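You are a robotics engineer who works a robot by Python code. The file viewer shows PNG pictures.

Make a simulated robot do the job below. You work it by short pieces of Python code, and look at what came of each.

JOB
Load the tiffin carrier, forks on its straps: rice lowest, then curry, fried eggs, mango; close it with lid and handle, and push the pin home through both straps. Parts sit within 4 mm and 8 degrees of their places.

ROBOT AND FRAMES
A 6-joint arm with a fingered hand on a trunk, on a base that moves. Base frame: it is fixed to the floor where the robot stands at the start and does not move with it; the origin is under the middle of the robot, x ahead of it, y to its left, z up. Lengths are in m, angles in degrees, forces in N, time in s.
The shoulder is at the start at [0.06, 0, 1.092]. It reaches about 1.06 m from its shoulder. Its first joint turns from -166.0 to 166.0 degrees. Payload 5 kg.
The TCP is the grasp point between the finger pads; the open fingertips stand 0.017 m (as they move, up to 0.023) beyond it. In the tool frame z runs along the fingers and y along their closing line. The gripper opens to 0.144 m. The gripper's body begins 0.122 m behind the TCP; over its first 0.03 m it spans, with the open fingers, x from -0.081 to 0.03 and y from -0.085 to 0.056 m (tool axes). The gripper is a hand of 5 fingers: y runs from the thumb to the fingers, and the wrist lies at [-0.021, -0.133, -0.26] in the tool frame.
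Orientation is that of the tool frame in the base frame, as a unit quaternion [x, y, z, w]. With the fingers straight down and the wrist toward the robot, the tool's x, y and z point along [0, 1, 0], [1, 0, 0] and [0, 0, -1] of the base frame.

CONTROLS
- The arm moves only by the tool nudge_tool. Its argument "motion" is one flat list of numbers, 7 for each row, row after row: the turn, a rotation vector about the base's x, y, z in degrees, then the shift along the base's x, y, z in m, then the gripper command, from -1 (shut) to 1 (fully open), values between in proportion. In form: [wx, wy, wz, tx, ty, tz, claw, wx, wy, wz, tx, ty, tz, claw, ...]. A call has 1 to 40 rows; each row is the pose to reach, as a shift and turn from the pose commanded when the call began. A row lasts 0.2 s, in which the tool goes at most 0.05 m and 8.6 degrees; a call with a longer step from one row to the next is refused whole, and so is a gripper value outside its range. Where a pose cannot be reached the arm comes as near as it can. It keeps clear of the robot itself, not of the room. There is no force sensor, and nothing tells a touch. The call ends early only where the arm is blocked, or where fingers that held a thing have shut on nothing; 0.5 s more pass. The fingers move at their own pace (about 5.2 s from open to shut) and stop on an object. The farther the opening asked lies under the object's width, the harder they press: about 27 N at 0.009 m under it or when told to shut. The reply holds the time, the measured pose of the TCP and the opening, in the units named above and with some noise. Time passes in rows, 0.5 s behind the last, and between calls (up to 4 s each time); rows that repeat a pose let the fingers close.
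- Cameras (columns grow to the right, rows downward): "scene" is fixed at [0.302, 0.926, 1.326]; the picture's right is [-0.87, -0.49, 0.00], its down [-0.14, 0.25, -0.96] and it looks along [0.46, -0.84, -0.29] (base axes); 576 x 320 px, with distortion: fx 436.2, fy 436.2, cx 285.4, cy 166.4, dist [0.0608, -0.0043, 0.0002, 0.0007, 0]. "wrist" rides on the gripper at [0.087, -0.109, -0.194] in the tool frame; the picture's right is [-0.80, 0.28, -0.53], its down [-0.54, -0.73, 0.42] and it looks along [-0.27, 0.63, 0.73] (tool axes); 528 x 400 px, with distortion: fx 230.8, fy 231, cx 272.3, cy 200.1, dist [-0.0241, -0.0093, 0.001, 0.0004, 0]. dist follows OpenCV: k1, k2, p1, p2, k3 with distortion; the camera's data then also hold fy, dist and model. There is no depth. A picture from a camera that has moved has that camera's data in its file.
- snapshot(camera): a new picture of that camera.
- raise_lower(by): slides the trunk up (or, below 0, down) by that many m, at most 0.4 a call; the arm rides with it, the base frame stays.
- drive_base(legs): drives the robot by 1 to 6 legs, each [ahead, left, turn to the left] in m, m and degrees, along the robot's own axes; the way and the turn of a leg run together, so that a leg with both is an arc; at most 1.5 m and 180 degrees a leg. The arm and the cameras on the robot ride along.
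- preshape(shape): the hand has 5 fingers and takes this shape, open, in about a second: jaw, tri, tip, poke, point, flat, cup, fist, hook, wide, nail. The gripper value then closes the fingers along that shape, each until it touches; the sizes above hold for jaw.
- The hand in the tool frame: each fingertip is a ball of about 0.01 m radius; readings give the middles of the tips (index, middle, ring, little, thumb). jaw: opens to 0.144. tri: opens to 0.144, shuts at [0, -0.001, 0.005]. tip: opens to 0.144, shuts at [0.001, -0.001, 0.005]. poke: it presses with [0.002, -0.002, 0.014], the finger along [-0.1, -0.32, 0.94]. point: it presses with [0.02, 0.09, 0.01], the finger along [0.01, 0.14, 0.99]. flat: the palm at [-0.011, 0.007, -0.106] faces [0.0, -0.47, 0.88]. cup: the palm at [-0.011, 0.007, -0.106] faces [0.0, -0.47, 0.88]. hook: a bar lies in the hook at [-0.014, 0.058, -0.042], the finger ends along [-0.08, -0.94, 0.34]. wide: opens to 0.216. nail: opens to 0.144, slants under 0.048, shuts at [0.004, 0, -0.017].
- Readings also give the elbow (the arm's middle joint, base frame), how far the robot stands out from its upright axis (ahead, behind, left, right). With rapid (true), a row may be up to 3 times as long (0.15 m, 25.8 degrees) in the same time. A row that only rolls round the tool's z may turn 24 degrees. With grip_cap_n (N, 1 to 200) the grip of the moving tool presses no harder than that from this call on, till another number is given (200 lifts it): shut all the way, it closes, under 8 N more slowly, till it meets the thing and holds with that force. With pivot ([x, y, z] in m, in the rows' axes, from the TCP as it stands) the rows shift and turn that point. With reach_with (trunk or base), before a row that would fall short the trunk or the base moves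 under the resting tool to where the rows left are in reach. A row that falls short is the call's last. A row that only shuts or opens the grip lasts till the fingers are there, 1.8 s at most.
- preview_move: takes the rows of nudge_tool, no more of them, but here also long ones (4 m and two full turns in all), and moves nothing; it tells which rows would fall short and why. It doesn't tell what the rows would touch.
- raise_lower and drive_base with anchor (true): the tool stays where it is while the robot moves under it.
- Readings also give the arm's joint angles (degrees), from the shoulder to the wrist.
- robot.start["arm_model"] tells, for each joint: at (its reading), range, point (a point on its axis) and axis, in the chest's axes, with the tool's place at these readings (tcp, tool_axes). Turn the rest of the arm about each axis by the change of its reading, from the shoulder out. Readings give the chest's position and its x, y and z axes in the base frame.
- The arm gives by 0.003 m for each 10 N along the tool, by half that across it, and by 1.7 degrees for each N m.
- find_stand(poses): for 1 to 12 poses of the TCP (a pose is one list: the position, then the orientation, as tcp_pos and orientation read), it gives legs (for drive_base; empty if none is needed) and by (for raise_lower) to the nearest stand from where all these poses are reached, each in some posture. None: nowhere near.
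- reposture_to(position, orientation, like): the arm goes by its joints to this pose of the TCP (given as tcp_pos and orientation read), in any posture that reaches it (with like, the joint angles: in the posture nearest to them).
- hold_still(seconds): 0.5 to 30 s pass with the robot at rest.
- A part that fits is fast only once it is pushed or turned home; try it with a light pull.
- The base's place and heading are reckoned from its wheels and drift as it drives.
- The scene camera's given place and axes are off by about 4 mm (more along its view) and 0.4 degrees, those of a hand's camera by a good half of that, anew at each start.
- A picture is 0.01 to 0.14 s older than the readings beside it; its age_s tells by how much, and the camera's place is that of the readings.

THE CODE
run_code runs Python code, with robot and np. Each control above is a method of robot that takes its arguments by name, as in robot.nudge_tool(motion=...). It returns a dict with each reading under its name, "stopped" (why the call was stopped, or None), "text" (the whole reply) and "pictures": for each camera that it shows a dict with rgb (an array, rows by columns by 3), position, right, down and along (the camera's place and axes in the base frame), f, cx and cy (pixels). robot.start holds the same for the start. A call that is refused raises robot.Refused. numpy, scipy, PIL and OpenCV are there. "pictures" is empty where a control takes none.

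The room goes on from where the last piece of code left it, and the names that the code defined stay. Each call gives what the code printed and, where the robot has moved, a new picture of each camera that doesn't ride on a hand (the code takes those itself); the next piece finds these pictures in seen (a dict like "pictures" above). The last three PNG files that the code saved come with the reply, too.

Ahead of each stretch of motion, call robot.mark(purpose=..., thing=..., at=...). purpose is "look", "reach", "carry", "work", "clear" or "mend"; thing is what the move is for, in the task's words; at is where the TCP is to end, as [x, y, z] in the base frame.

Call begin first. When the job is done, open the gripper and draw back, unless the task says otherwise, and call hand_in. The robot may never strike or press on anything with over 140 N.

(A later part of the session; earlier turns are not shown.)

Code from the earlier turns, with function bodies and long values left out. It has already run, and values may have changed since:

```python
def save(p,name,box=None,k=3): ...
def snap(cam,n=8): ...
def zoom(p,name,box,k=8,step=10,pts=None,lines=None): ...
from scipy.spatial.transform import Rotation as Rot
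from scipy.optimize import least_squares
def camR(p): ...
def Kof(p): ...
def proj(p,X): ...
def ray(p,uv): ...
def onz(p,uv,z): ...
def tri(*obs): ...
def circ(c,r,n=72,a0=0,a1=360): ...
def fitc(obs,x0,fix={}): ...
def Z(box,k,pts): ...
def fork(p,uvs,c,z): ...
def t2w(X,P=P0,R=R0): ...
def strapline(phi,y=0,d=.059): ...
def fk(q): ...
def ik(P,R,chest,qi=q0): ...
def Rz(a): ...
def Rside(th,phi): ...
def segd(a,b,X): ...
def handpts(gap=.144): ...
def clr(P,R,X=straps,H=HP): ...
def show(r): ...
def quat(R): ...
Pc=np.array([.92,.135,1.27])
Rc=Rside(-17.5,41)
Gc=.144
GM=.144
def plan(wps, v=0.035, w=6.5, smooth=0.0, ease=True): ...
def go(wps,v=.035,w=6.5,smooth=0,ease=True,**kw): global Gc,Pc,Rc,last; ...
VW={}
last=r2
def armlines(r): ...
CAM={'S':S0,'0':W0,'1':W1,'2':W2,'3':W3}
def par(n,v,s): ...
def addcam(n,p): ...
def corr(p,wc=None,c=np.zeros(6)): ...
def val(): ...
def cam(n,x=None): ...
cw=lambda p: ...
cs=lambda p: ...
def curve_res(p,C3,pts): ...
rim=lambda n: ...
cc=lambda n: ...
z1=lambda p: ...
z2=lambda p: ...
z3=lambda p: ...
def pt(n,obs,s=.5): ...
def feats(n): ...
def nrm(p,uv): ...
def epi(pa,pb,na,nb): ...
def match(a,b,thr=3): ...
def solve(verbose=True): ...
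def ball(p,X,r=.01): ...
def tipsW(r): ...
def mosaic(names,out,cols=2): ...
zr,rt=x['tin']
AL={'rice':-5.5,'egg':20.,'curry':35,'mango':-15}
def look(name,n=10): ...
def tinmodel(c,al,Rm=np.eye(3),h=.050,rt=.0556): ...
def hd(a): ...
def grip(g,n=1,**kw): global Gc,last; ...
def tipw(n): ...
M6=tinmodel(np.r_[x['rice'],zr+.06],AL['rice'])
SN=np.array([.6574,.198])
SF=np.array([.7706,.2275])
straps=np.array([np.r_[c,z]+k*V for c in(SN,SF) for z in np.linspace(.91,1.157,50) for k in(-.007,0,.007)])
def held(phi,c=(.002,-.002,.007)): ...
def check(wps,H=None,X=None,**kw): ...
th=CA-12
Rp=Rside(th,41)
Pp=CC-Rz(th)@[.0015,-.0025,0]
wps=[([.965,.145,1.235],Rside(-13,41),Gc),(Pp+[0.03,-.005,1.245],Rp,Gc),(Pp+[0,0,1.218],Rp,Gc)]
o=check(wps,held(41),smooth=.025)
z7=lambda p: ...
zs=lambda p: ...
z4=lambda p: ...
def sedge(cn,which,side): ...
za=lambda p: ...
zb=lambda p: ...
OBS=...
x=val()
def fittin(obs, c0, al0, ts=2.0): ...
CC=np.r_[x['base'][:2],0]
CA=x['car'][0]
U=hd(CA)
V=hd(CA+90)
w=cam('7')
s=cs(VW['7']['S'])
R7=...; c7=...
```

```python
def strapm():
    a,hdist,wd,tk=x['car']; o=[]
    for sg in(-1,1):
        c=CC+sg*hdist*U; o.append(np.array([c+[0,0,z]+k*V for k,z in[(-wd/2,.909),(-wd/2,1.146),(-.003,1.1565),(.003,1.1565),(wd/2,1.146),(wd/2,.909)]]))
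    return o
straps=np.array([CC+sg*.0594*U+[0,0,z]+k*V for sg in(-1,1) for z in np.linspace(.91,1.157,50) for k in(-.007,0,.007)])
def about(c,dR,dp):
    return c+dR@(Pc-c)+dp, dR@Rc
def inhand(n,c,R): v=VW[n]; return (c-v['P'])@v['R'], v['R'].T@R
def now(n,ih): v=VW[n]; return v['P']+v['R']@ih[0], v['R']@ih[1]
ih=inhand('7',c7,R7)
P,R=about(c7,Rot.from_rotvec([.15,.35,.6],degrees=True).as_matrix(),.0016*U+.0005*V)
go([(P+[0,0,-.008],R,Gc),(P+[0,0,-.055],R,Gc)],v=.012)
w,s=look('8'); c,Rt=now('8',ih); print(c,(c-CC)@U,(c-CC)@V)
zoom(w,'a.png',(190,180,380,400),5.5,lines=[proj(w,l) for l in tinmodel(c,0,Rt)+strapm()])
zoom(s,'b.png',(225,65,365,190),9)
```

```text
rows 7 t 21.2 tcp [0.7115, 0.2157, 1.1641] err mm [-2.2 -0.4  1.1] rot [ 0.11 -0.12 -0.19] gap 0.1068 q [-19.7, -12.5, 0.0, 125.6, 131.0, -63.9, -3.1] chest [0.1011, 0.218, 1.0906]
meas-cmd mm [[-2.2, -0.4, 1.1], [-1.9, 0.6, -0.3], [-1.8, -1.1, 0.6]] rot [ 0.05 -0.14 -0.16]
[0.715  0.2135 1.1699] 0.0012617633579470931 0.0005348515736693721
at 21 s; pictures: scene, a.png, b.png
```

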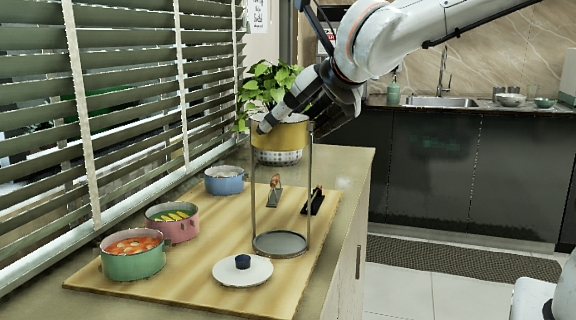

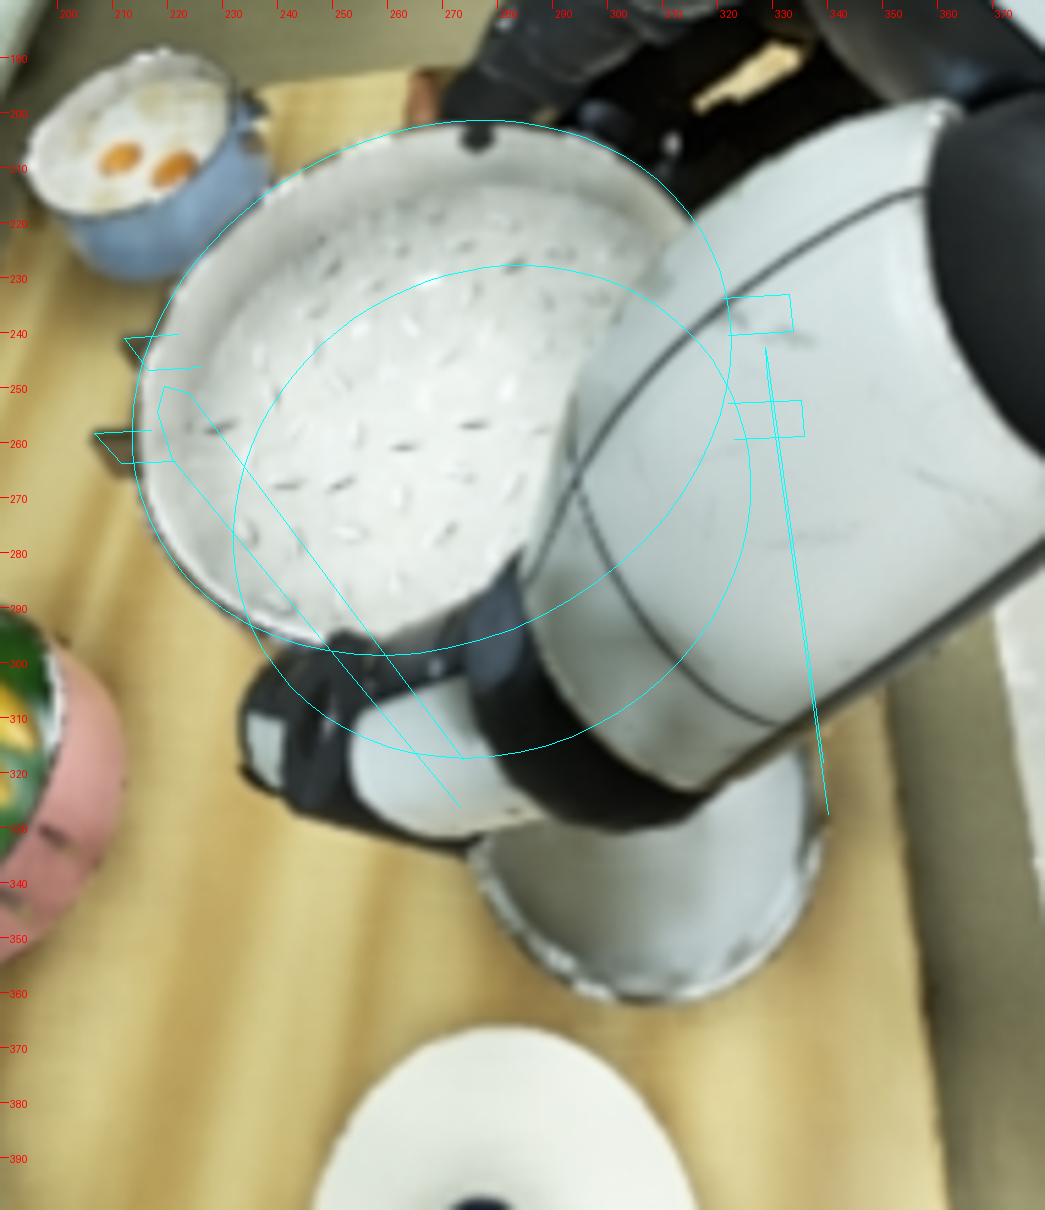

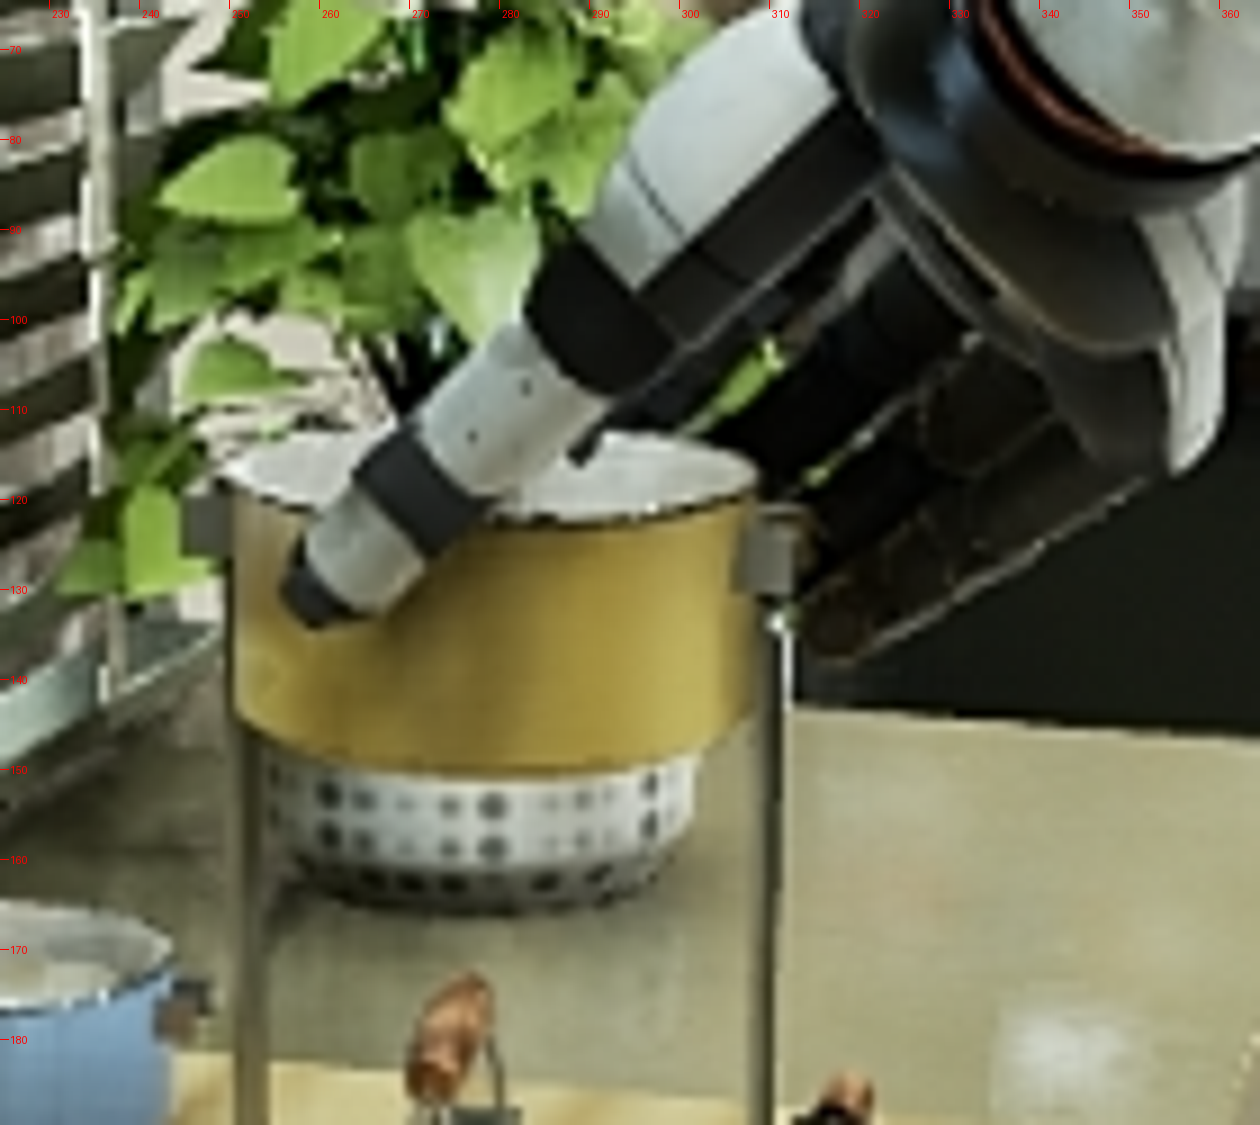

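```python
go([(Pc-.0006*U-.0004*V+[0,0,-.075],Rc,Gc)],v=.014)
w,s=look('9'); c,Rt=now('9',ih); print(c,(c-CC)@U,(c-CC)@V)
zoom(w,'a.png',(160,130,380,340),5.5,lines=[proj(w,l) for l in strapm()])
zoom(s,'b.png',(225,85,365,270),6.5)
```

```text
rows 8 t 23.1 tcp [0.7122, 0.2167, 1.0874] err mm [-1.1  1.1 -0.6] rot [ 0.11 -0.12 -0.19] gap 0.1068 q [-19.7, -6.8, 0.0, 131.8, 120.8, -59.2, 9.7] chest [0.1012, 0.218, 1.0906]
meas-cmd mm [[-1.1, 1.1, -0.6], [0.2, 1.0, -1.9], [-0.1, -0.5, -0.3]] rot [ 0.01 -0.14 -0.21]
[0.7156 0.2135 1.094 ] 0.001844727327226633 0.0003800348583176772
at 23 s; pictures: scene, a.png, b.png
```

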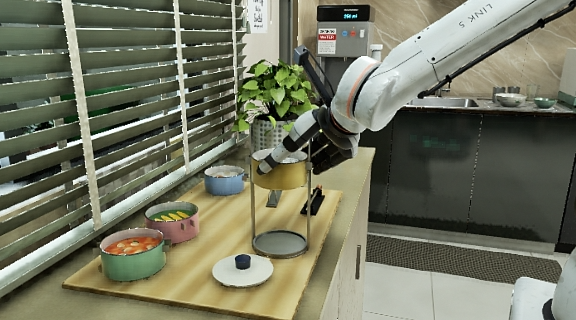

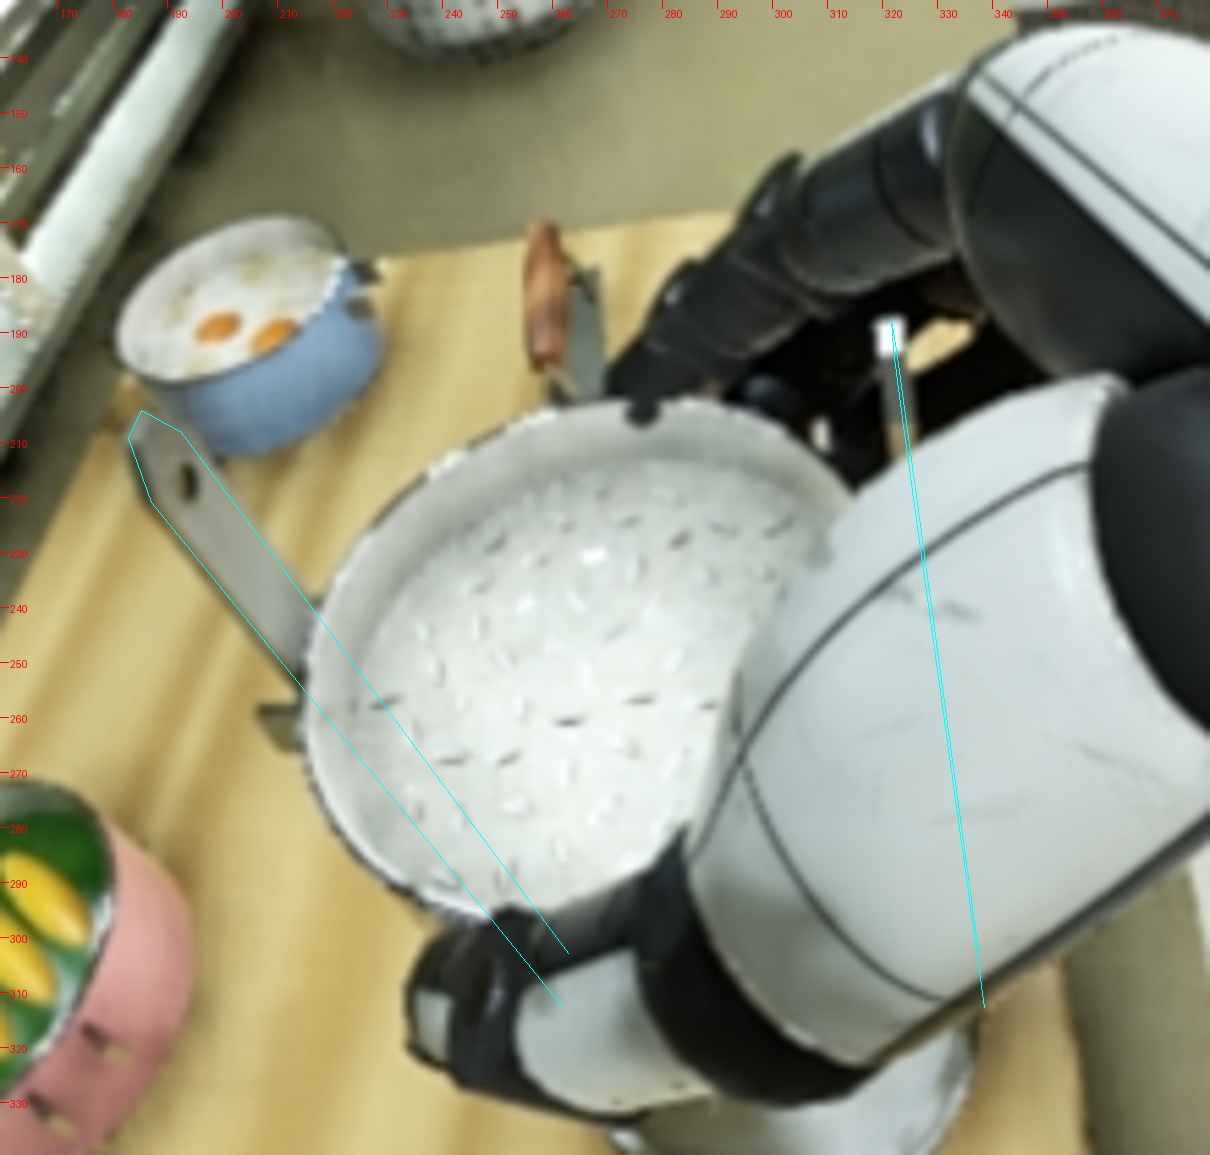

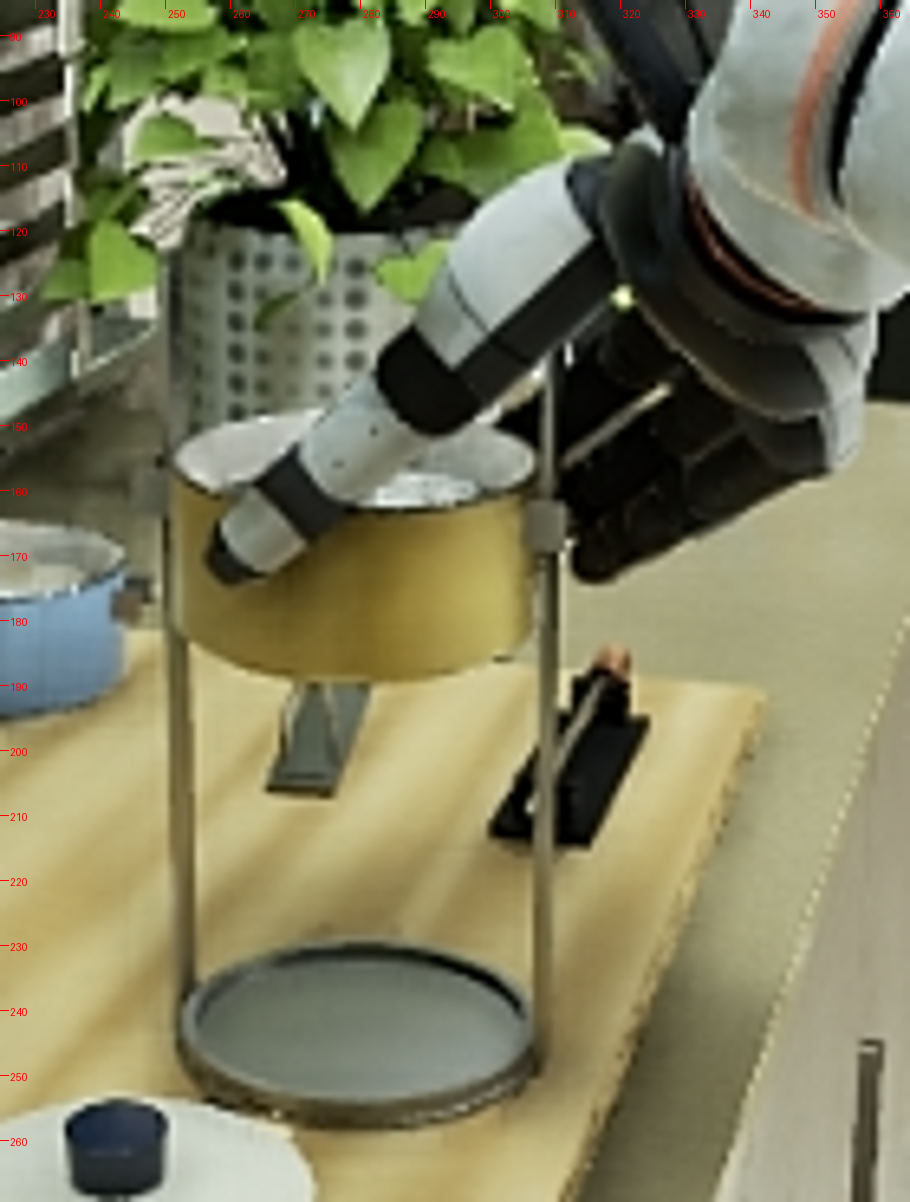

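```python
go([(Pc-.001*U+[0,0,-.02],Rc,Gc),(np.r_[(Pc-.0018*U-.0003*V)[:2],.963],Rc,Gc)],v=.018)
w,s=look('10'); c,Rt=now('10',ih); print(c,(c-CC)@U,(c-CC)@V)
zoom(w,'a.png',(0,0,400,400),3,20,lines=[proj(w,np.linspace(l[i],l[i+1],12)) for l in strapm() for i in range(5)])
zoom(s,'b.png',(225,170,345,270),10,lines=[proj(s,l) for l in tinmodel(c,0,Rt)])
```

```text
rows 9 t 25.2 tcp [0.7105, 0.2135, 0.9639] err mm [-1.1 -1.3  0.9] rot [ 0.11 -0.12 -0.19] gap 0.1068 q [-19.5, 8.2, 0.0, 137.5, 102.0, -56.4, 36.0] chest [0.1014, 0.2181, 1.0906]
meas-cmd mm [[-1.1, -1.3, 0.9], [-0.9, -0.7, -1.7], [-0.7, -1.9, -0.5]] rot [ 0.06 -0.17 -0.22]
[0.7135 0.2115 0.9693] -0.0006258704372169679 -0.0009659571620601767
at 25 s; pictures: scene, a.png, b.png
```

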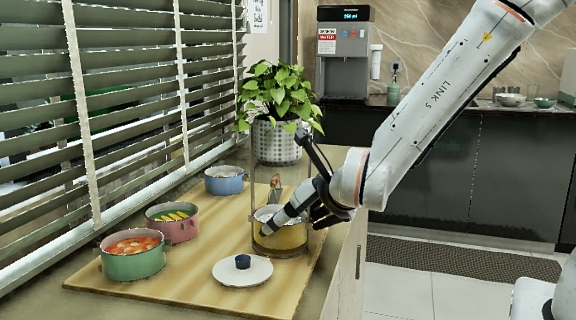

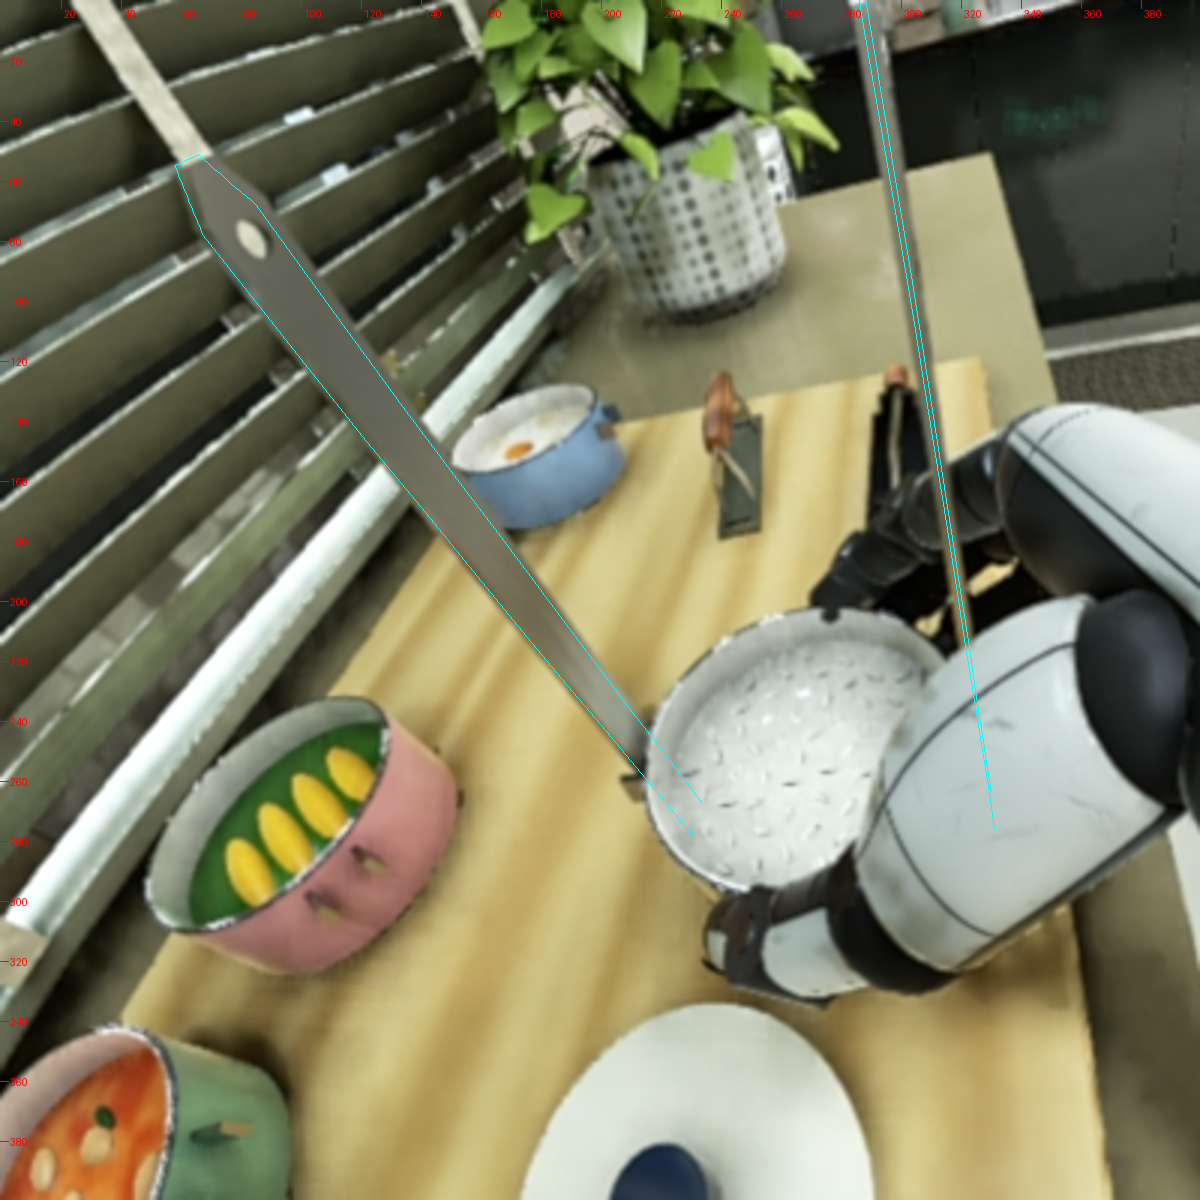

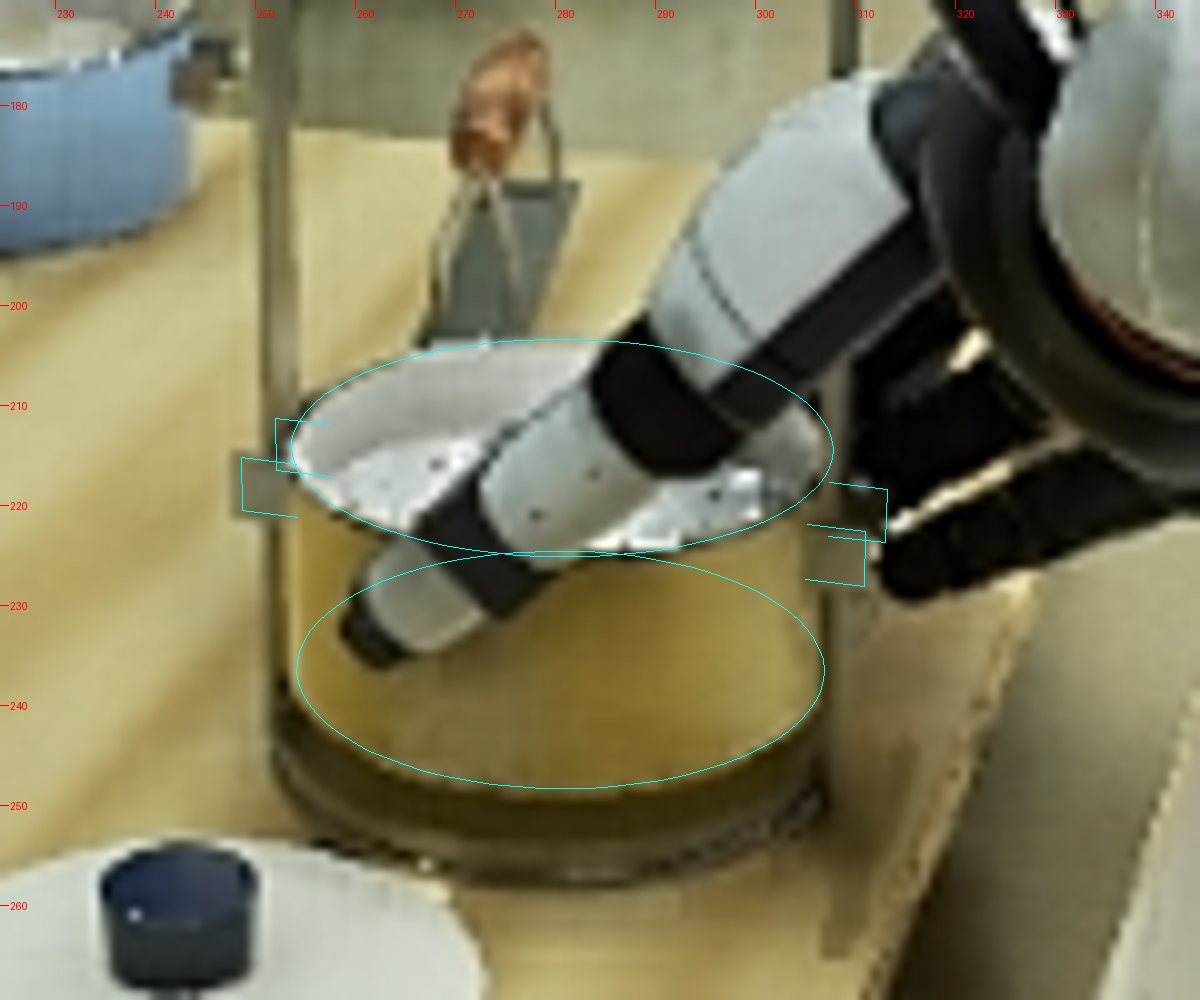

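```python
go([(Pc+.0004*V+[0,0,-.012],Rc,Gc)],v=.005)
w,s=look('11'); c,Rt=now('11',ih); print(c,(c-CC)@U,(c-CC)@V)
zoom(w,'a.png',(160,130,380,340),5.5,lines=[proj(w,l) for l in tinmodel(c,0,Rt)])
zoom(s,'b.png',(225,170,345,270),10,lines=[proj(s,l) for l in tinmodel(c,0,Rt)[:1]])
zoom(w,'c.png',(0,215,300,400),4.5,lines=[proj(w,l) for n in('curry','mango') for l in tinmodel(np.r_[x[n],x['tin'][0]],AL[n])]+[proj(w,cc('lid')(x))])
```

```text
rows 5 t 26.4 tcp [0.7108, 0.2158, 0.9519] err mm [-0.7  0.6  0.9] rot [-0.04 -0.12 -0.13] gap 0.1068 q [-19.8, 10.0, 0.0, 137.4, 100.7, -56.8, 38.4] chest [0.1012, 0.2181, 1.0907]
meas-cmd mm [[-0.7, 0.6, 0.9], [-0.7, 0.3, 0.7], [0.2, -0.1, 1.7]] rot [-0.12 -0.18 -0.2 ]
[0.7138 0.2129 0.9583] -5.4000073099818555e-05 0.00033976840484598416
at 26 s; pictures: scene, a.png, b.png, c.png
```

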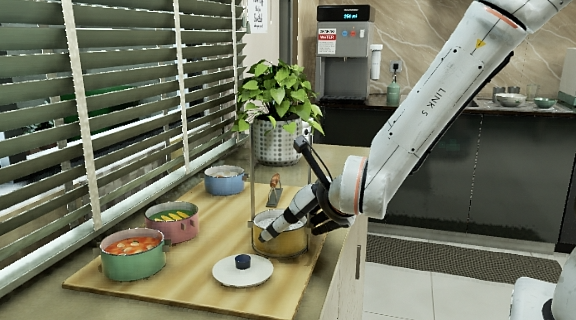

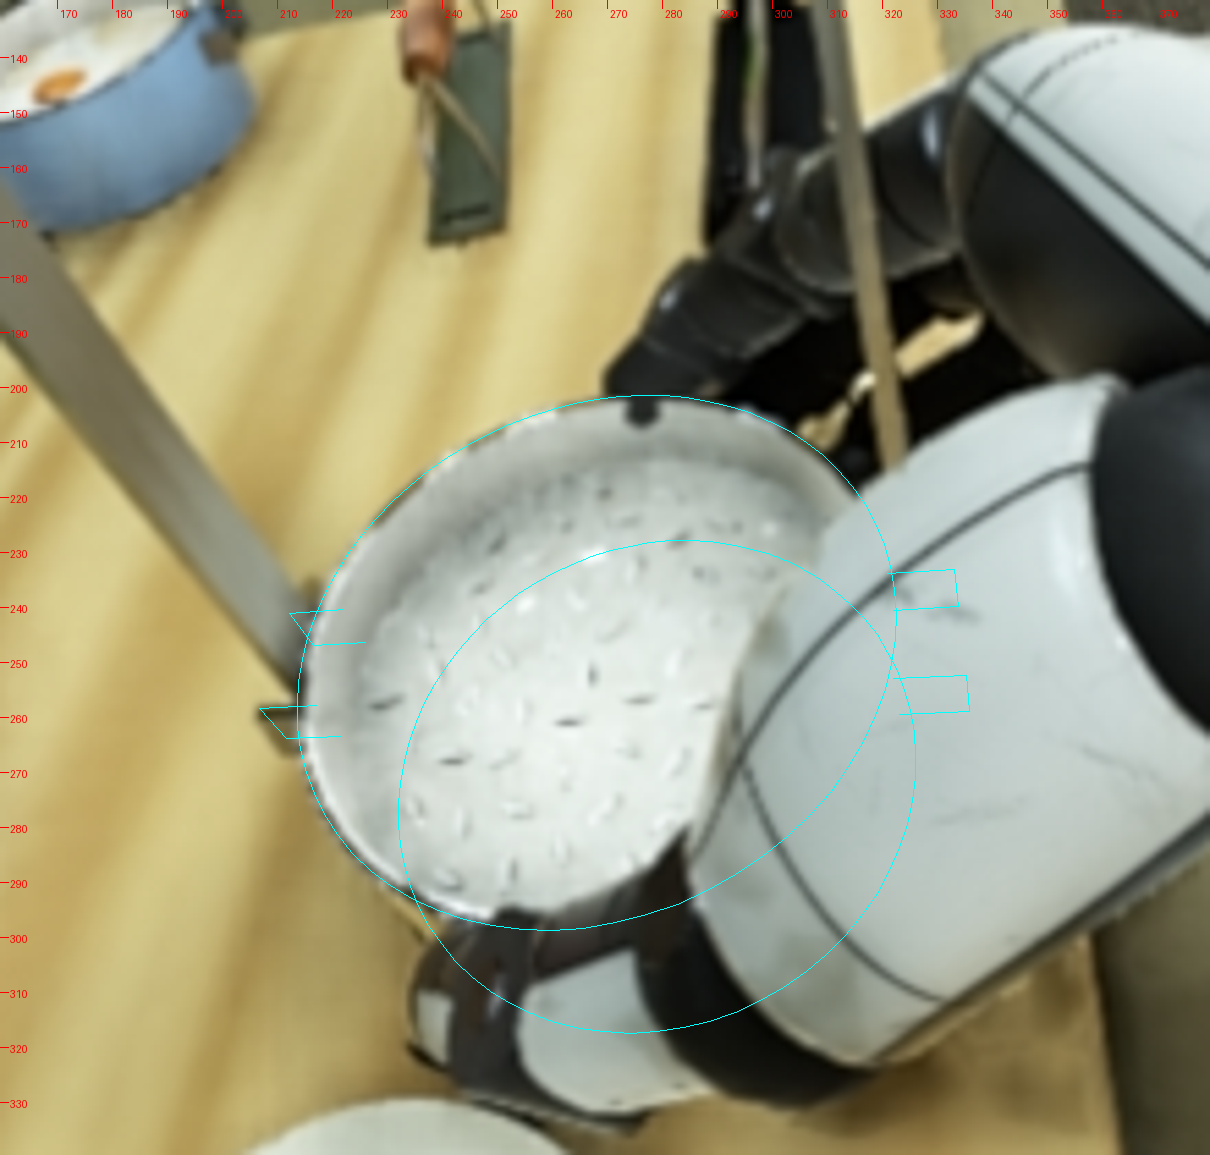

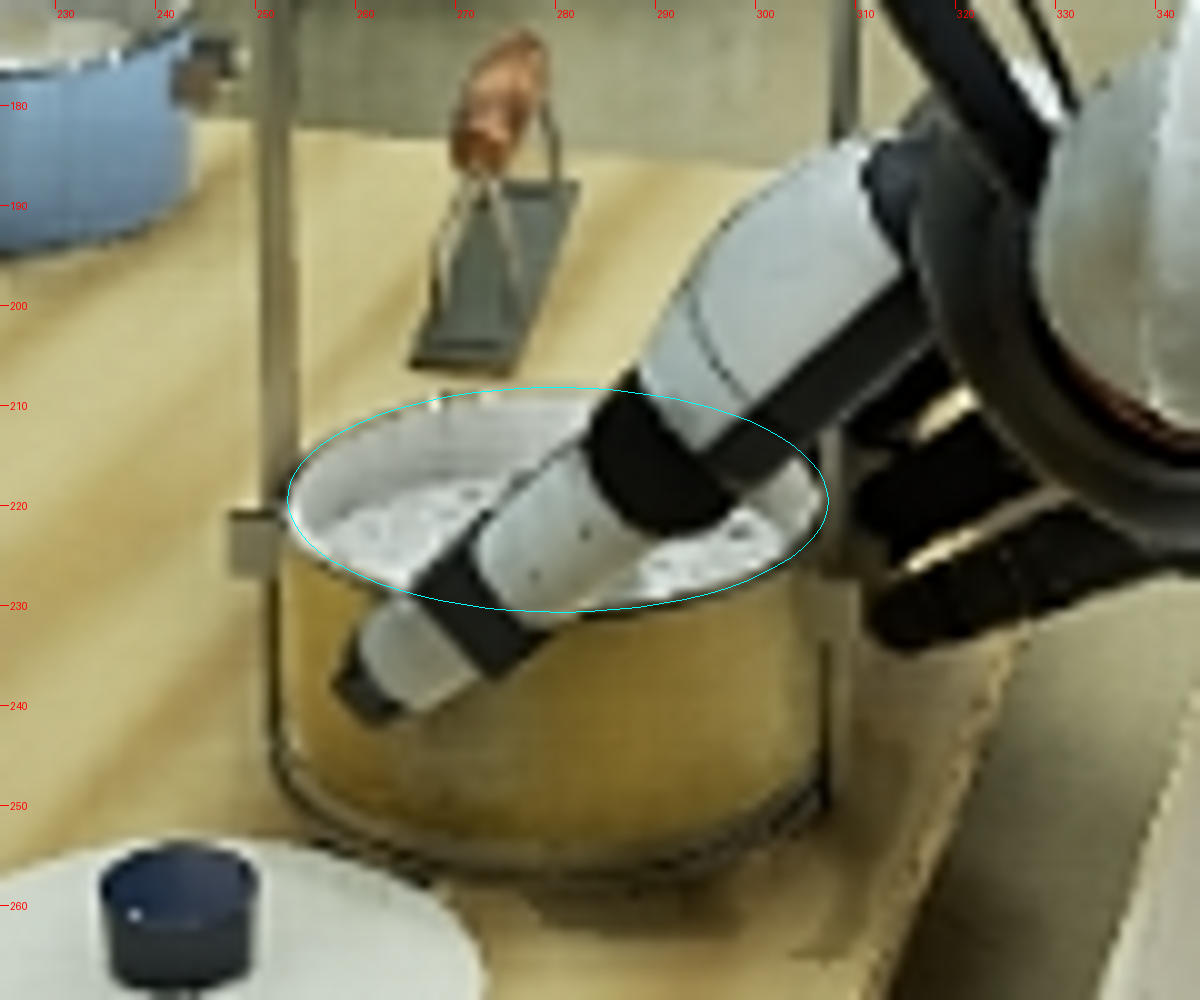

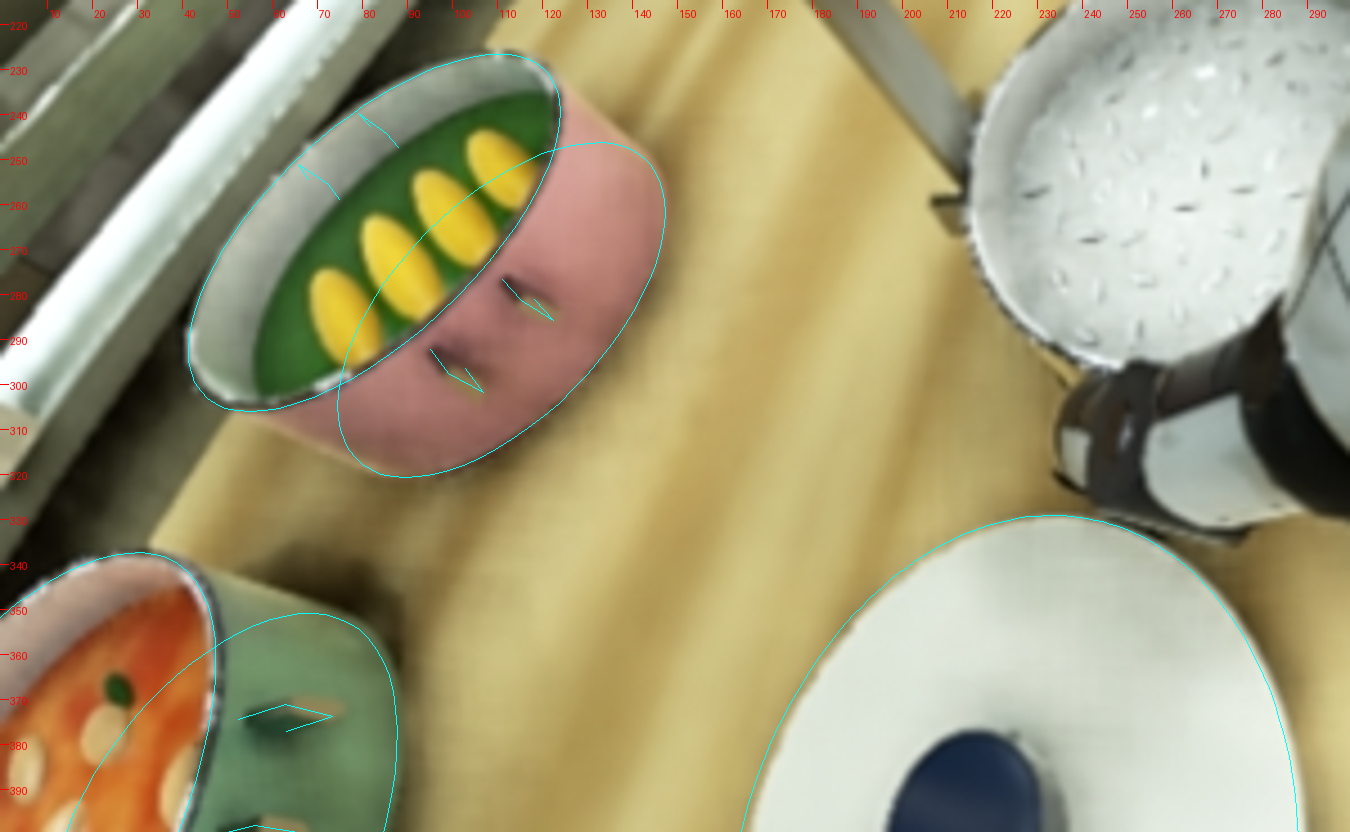

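```python
robot.mark(purpose='clear',thing='rice tin',at=(Pc-.11*hd(3)+[0,0,.03]).tolist())
grip(.126)
w,s=look('12')
zoom(w,'/tmp/z/a.bmp',(180,170,340,330),4.5,lines=[proj(w,circ(CC+[0,0,.9577],.0556))])
zoom(s,'/tmp/z/b.bmp',(240,190,320,270),9,lines=[proj(s,circ(CC+[0,0,.9577],.0556))]); mosaic(['/tmp/z/a.bmp','/tmp/z/b.bmp'],'a.png')
zr=x['tin'][0]
def cyl_clr(P,R,gap,c,top,rad=.0556):
    H=handpts(gap); Wp=H[:,:3]@R.T+P; dr=np.hypot(*(Wp[:,:2]-c[:2]).T)-rad; dz=Wp[:,2]-top
    d=np.where(dz>0,np.hypot(np.maximum(dr,0),dz),dr)-H[:,3]; return round(d.min()*1000,1),int(d.argmin())
for dl in(-12,-16,-20,-24,-28):
  for fw in(.003,.007):
    th=36+dl; R=Rside(th,41); P=np.r_[x['curry'],.9475]-fw*hd(th)+.005*hd(th+90)
    Rp=Rside(CA+dl,41); Pp=CC+[0,0,1.0]-Rz(CA+dl)@[fw,-.002,0]
    print(dl,fw,'mango',cyl_clr(P,R,.126,x['mango'],zr),'curry',cyl_clr(P,R,.126,x['curry'],zr),'place strap',round(clr(Pp,Rp,straps,handpts(.104))*1000,1))
```

```text
t 27.6 None gap 0.1273 tips [[0.0068, 0.0732, 0.006], [-0.0156, 0.0731, 0.0054], [-0.0407, 0.0723, 0.0], [-0.0611, 0.0733, -0.0227], [0.0005, -0.0749, 0.0033]] err [-0.1 -0.1 -1.1]
meas-cmd mm [[-0.1, -0.1, -1.1], [0.2, 0.2, -1.4], [-0.4, -1.4, -1.0]] rot [ 0.01 -0.06 -0.2 ]
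-12 0.003 mango (np.float64(-3.7), 24) curry (np.float64(-1.1), 12) place strap 7.2
-12 0.007 mango (np.float64(-3.3), 24) curry (np.float64(-0.9), 12) place strap 11.0
-16 0.003 mango (np.float64(-1.0), 24) curry (np.float64(-1.1), 12) place strap 7.6
-16 0.007 mango (np.float64(-0.1), 24) curry (np.float64(-0.9), 12) place strap 11.5
-20 0.003 mango (np.float64(2.3), 24) curry (np.float64(-1.1), 12) place strap 7.6
-20 0.007 mango (np.float64(3.8), 24) curry (np.float64(-0.9), 12) place strap 9.6
-24 0.003 mango (np.float64(6.4), 24) curry (np.float64(-1.1), 12) place strap 5.9
-24 0.007 mango (np.float64(8.3), 24) curry (np.float64(-0.9), 12) place strap 6.3
-28 0.003 mango (np.float64(10.9), 26) curry (np.float64(-1.1), 12) place strap 2.5
-28 0.007 mango (np.float64(11.7), 14) curry (np.float64(-0.9), 12) place strap 3.6
at 28 s; pictures: scene, a.png
```

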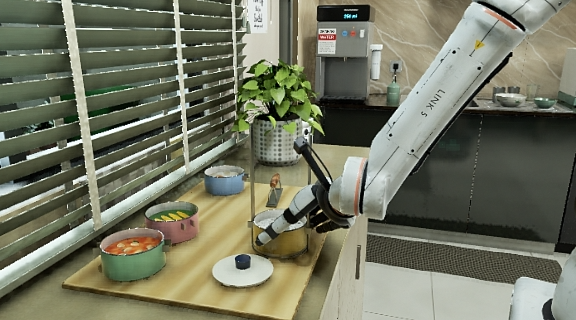

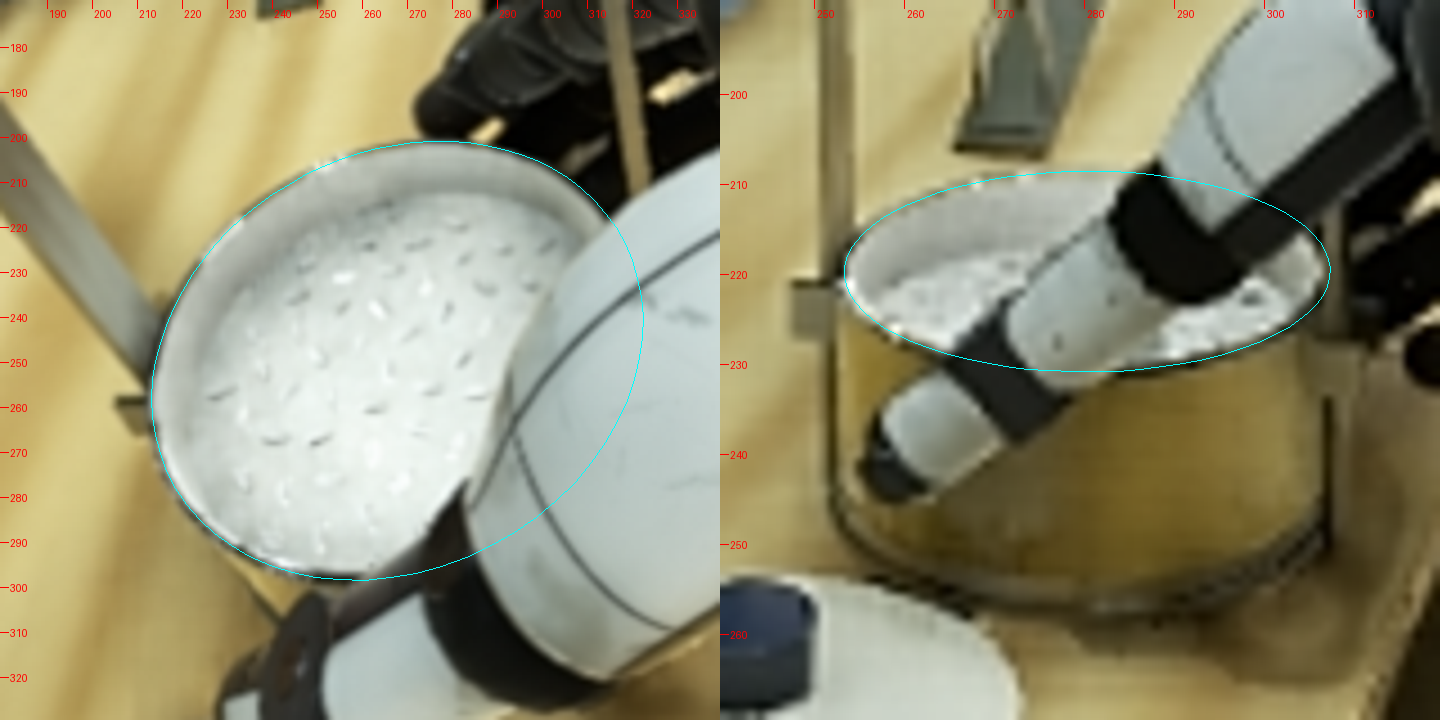

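```python
AL['curry']=36.
def tinpts(c,al):
    o=[circ(c+[0,0,dz],.0556,90) for dz in np.arange(0,-.051,-.005)]
    o.append(np.array([[s*r,y,z] for s in(1,-1) for r in(.06,.067) for y in(-.012,.012) for z in(-.007,-.013,-.019)])@Rz(al).T+c); return np.vstack(o)
lidpts=np.vstack([circ(x['lid'][:3],.057,40),circ([*x['lid'][:2],.931],.013,12)])
OB={n:tinpts(np.r_[x[n],zr],AL[n]) for n in('curry','mango','egg')}
th=13; Rg=Rside(th,41); Pg=np.r_[x['curry'],.9475]-.005*hd(th)+.001*hd(th+90)
P1=Pc-.125*hd(3)+[0,0,.035]; P2=np.array([.60,.365,1.02])
wps=[(P1,Rc,.126),(P2,Rg,.126),(Pg-.012*hd(th)+[0,0,.062],Rg,.126)]
X=np.vstack([straps,lidpts,tinpts(CC+[0,0,.9577],CA)]+list(OB.values()))
o=check(wps,X=X,smooth=.02)
if o[:,0].min()>.001:
    go(wps[:1]+[((P1+P2)/2,Rside(8,41),.126)],smooth=.015) if False else None
    robot.mark(purpose='reach',thing='curry tin',at=Pg.tolist())
    go(wps,smooth=.02)
    w,s=look('13'); M=[l for n in('curry','mango') for l in tinmodel(np.r_[x[n],zr],AL[n])]
    zoom(w,'a.png',(170,110,430,370),5,lines=[proj(w,l) for l in M])
    zoom(s,'b.png',(60,120,340,300),4.5,lines=[ball(s,t) for t in tipw('13')])
```

```text
19 rows; hand clr [0.002 0.008 0.027 0.048 0.054 0.04  0.031 0.047 0.067 0.064 0.049 0.04  0.04  0.041 0.047 0.057 0.041 0.031 0.027] 
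 fore 0.167 ik 0.0338 dq 9.6 wrist [101. -71.  11.] [126. -57.  38.]
rows 19 t 28.8 tcp [0.6495, 0.2132, 0.969] err mm [-244.5 -207.1  -40.5] rot [ 0.24  0.25 -9.99] gap 0.1271 q [-23.4, -0.3, 0.0, 146.8, 105.3, -59.0, 37.7] chest [0.101, 0.2181, 1.0906]
meas-cmd mm [[-244.5, -207.1, -40.5], [-243.3, -205.4, -41.1], [-243.7, -207.0, -40.9]] rot [  0.09   0.19 -10.02]
at 29 s; pictures: scene, a.png, b.png
```

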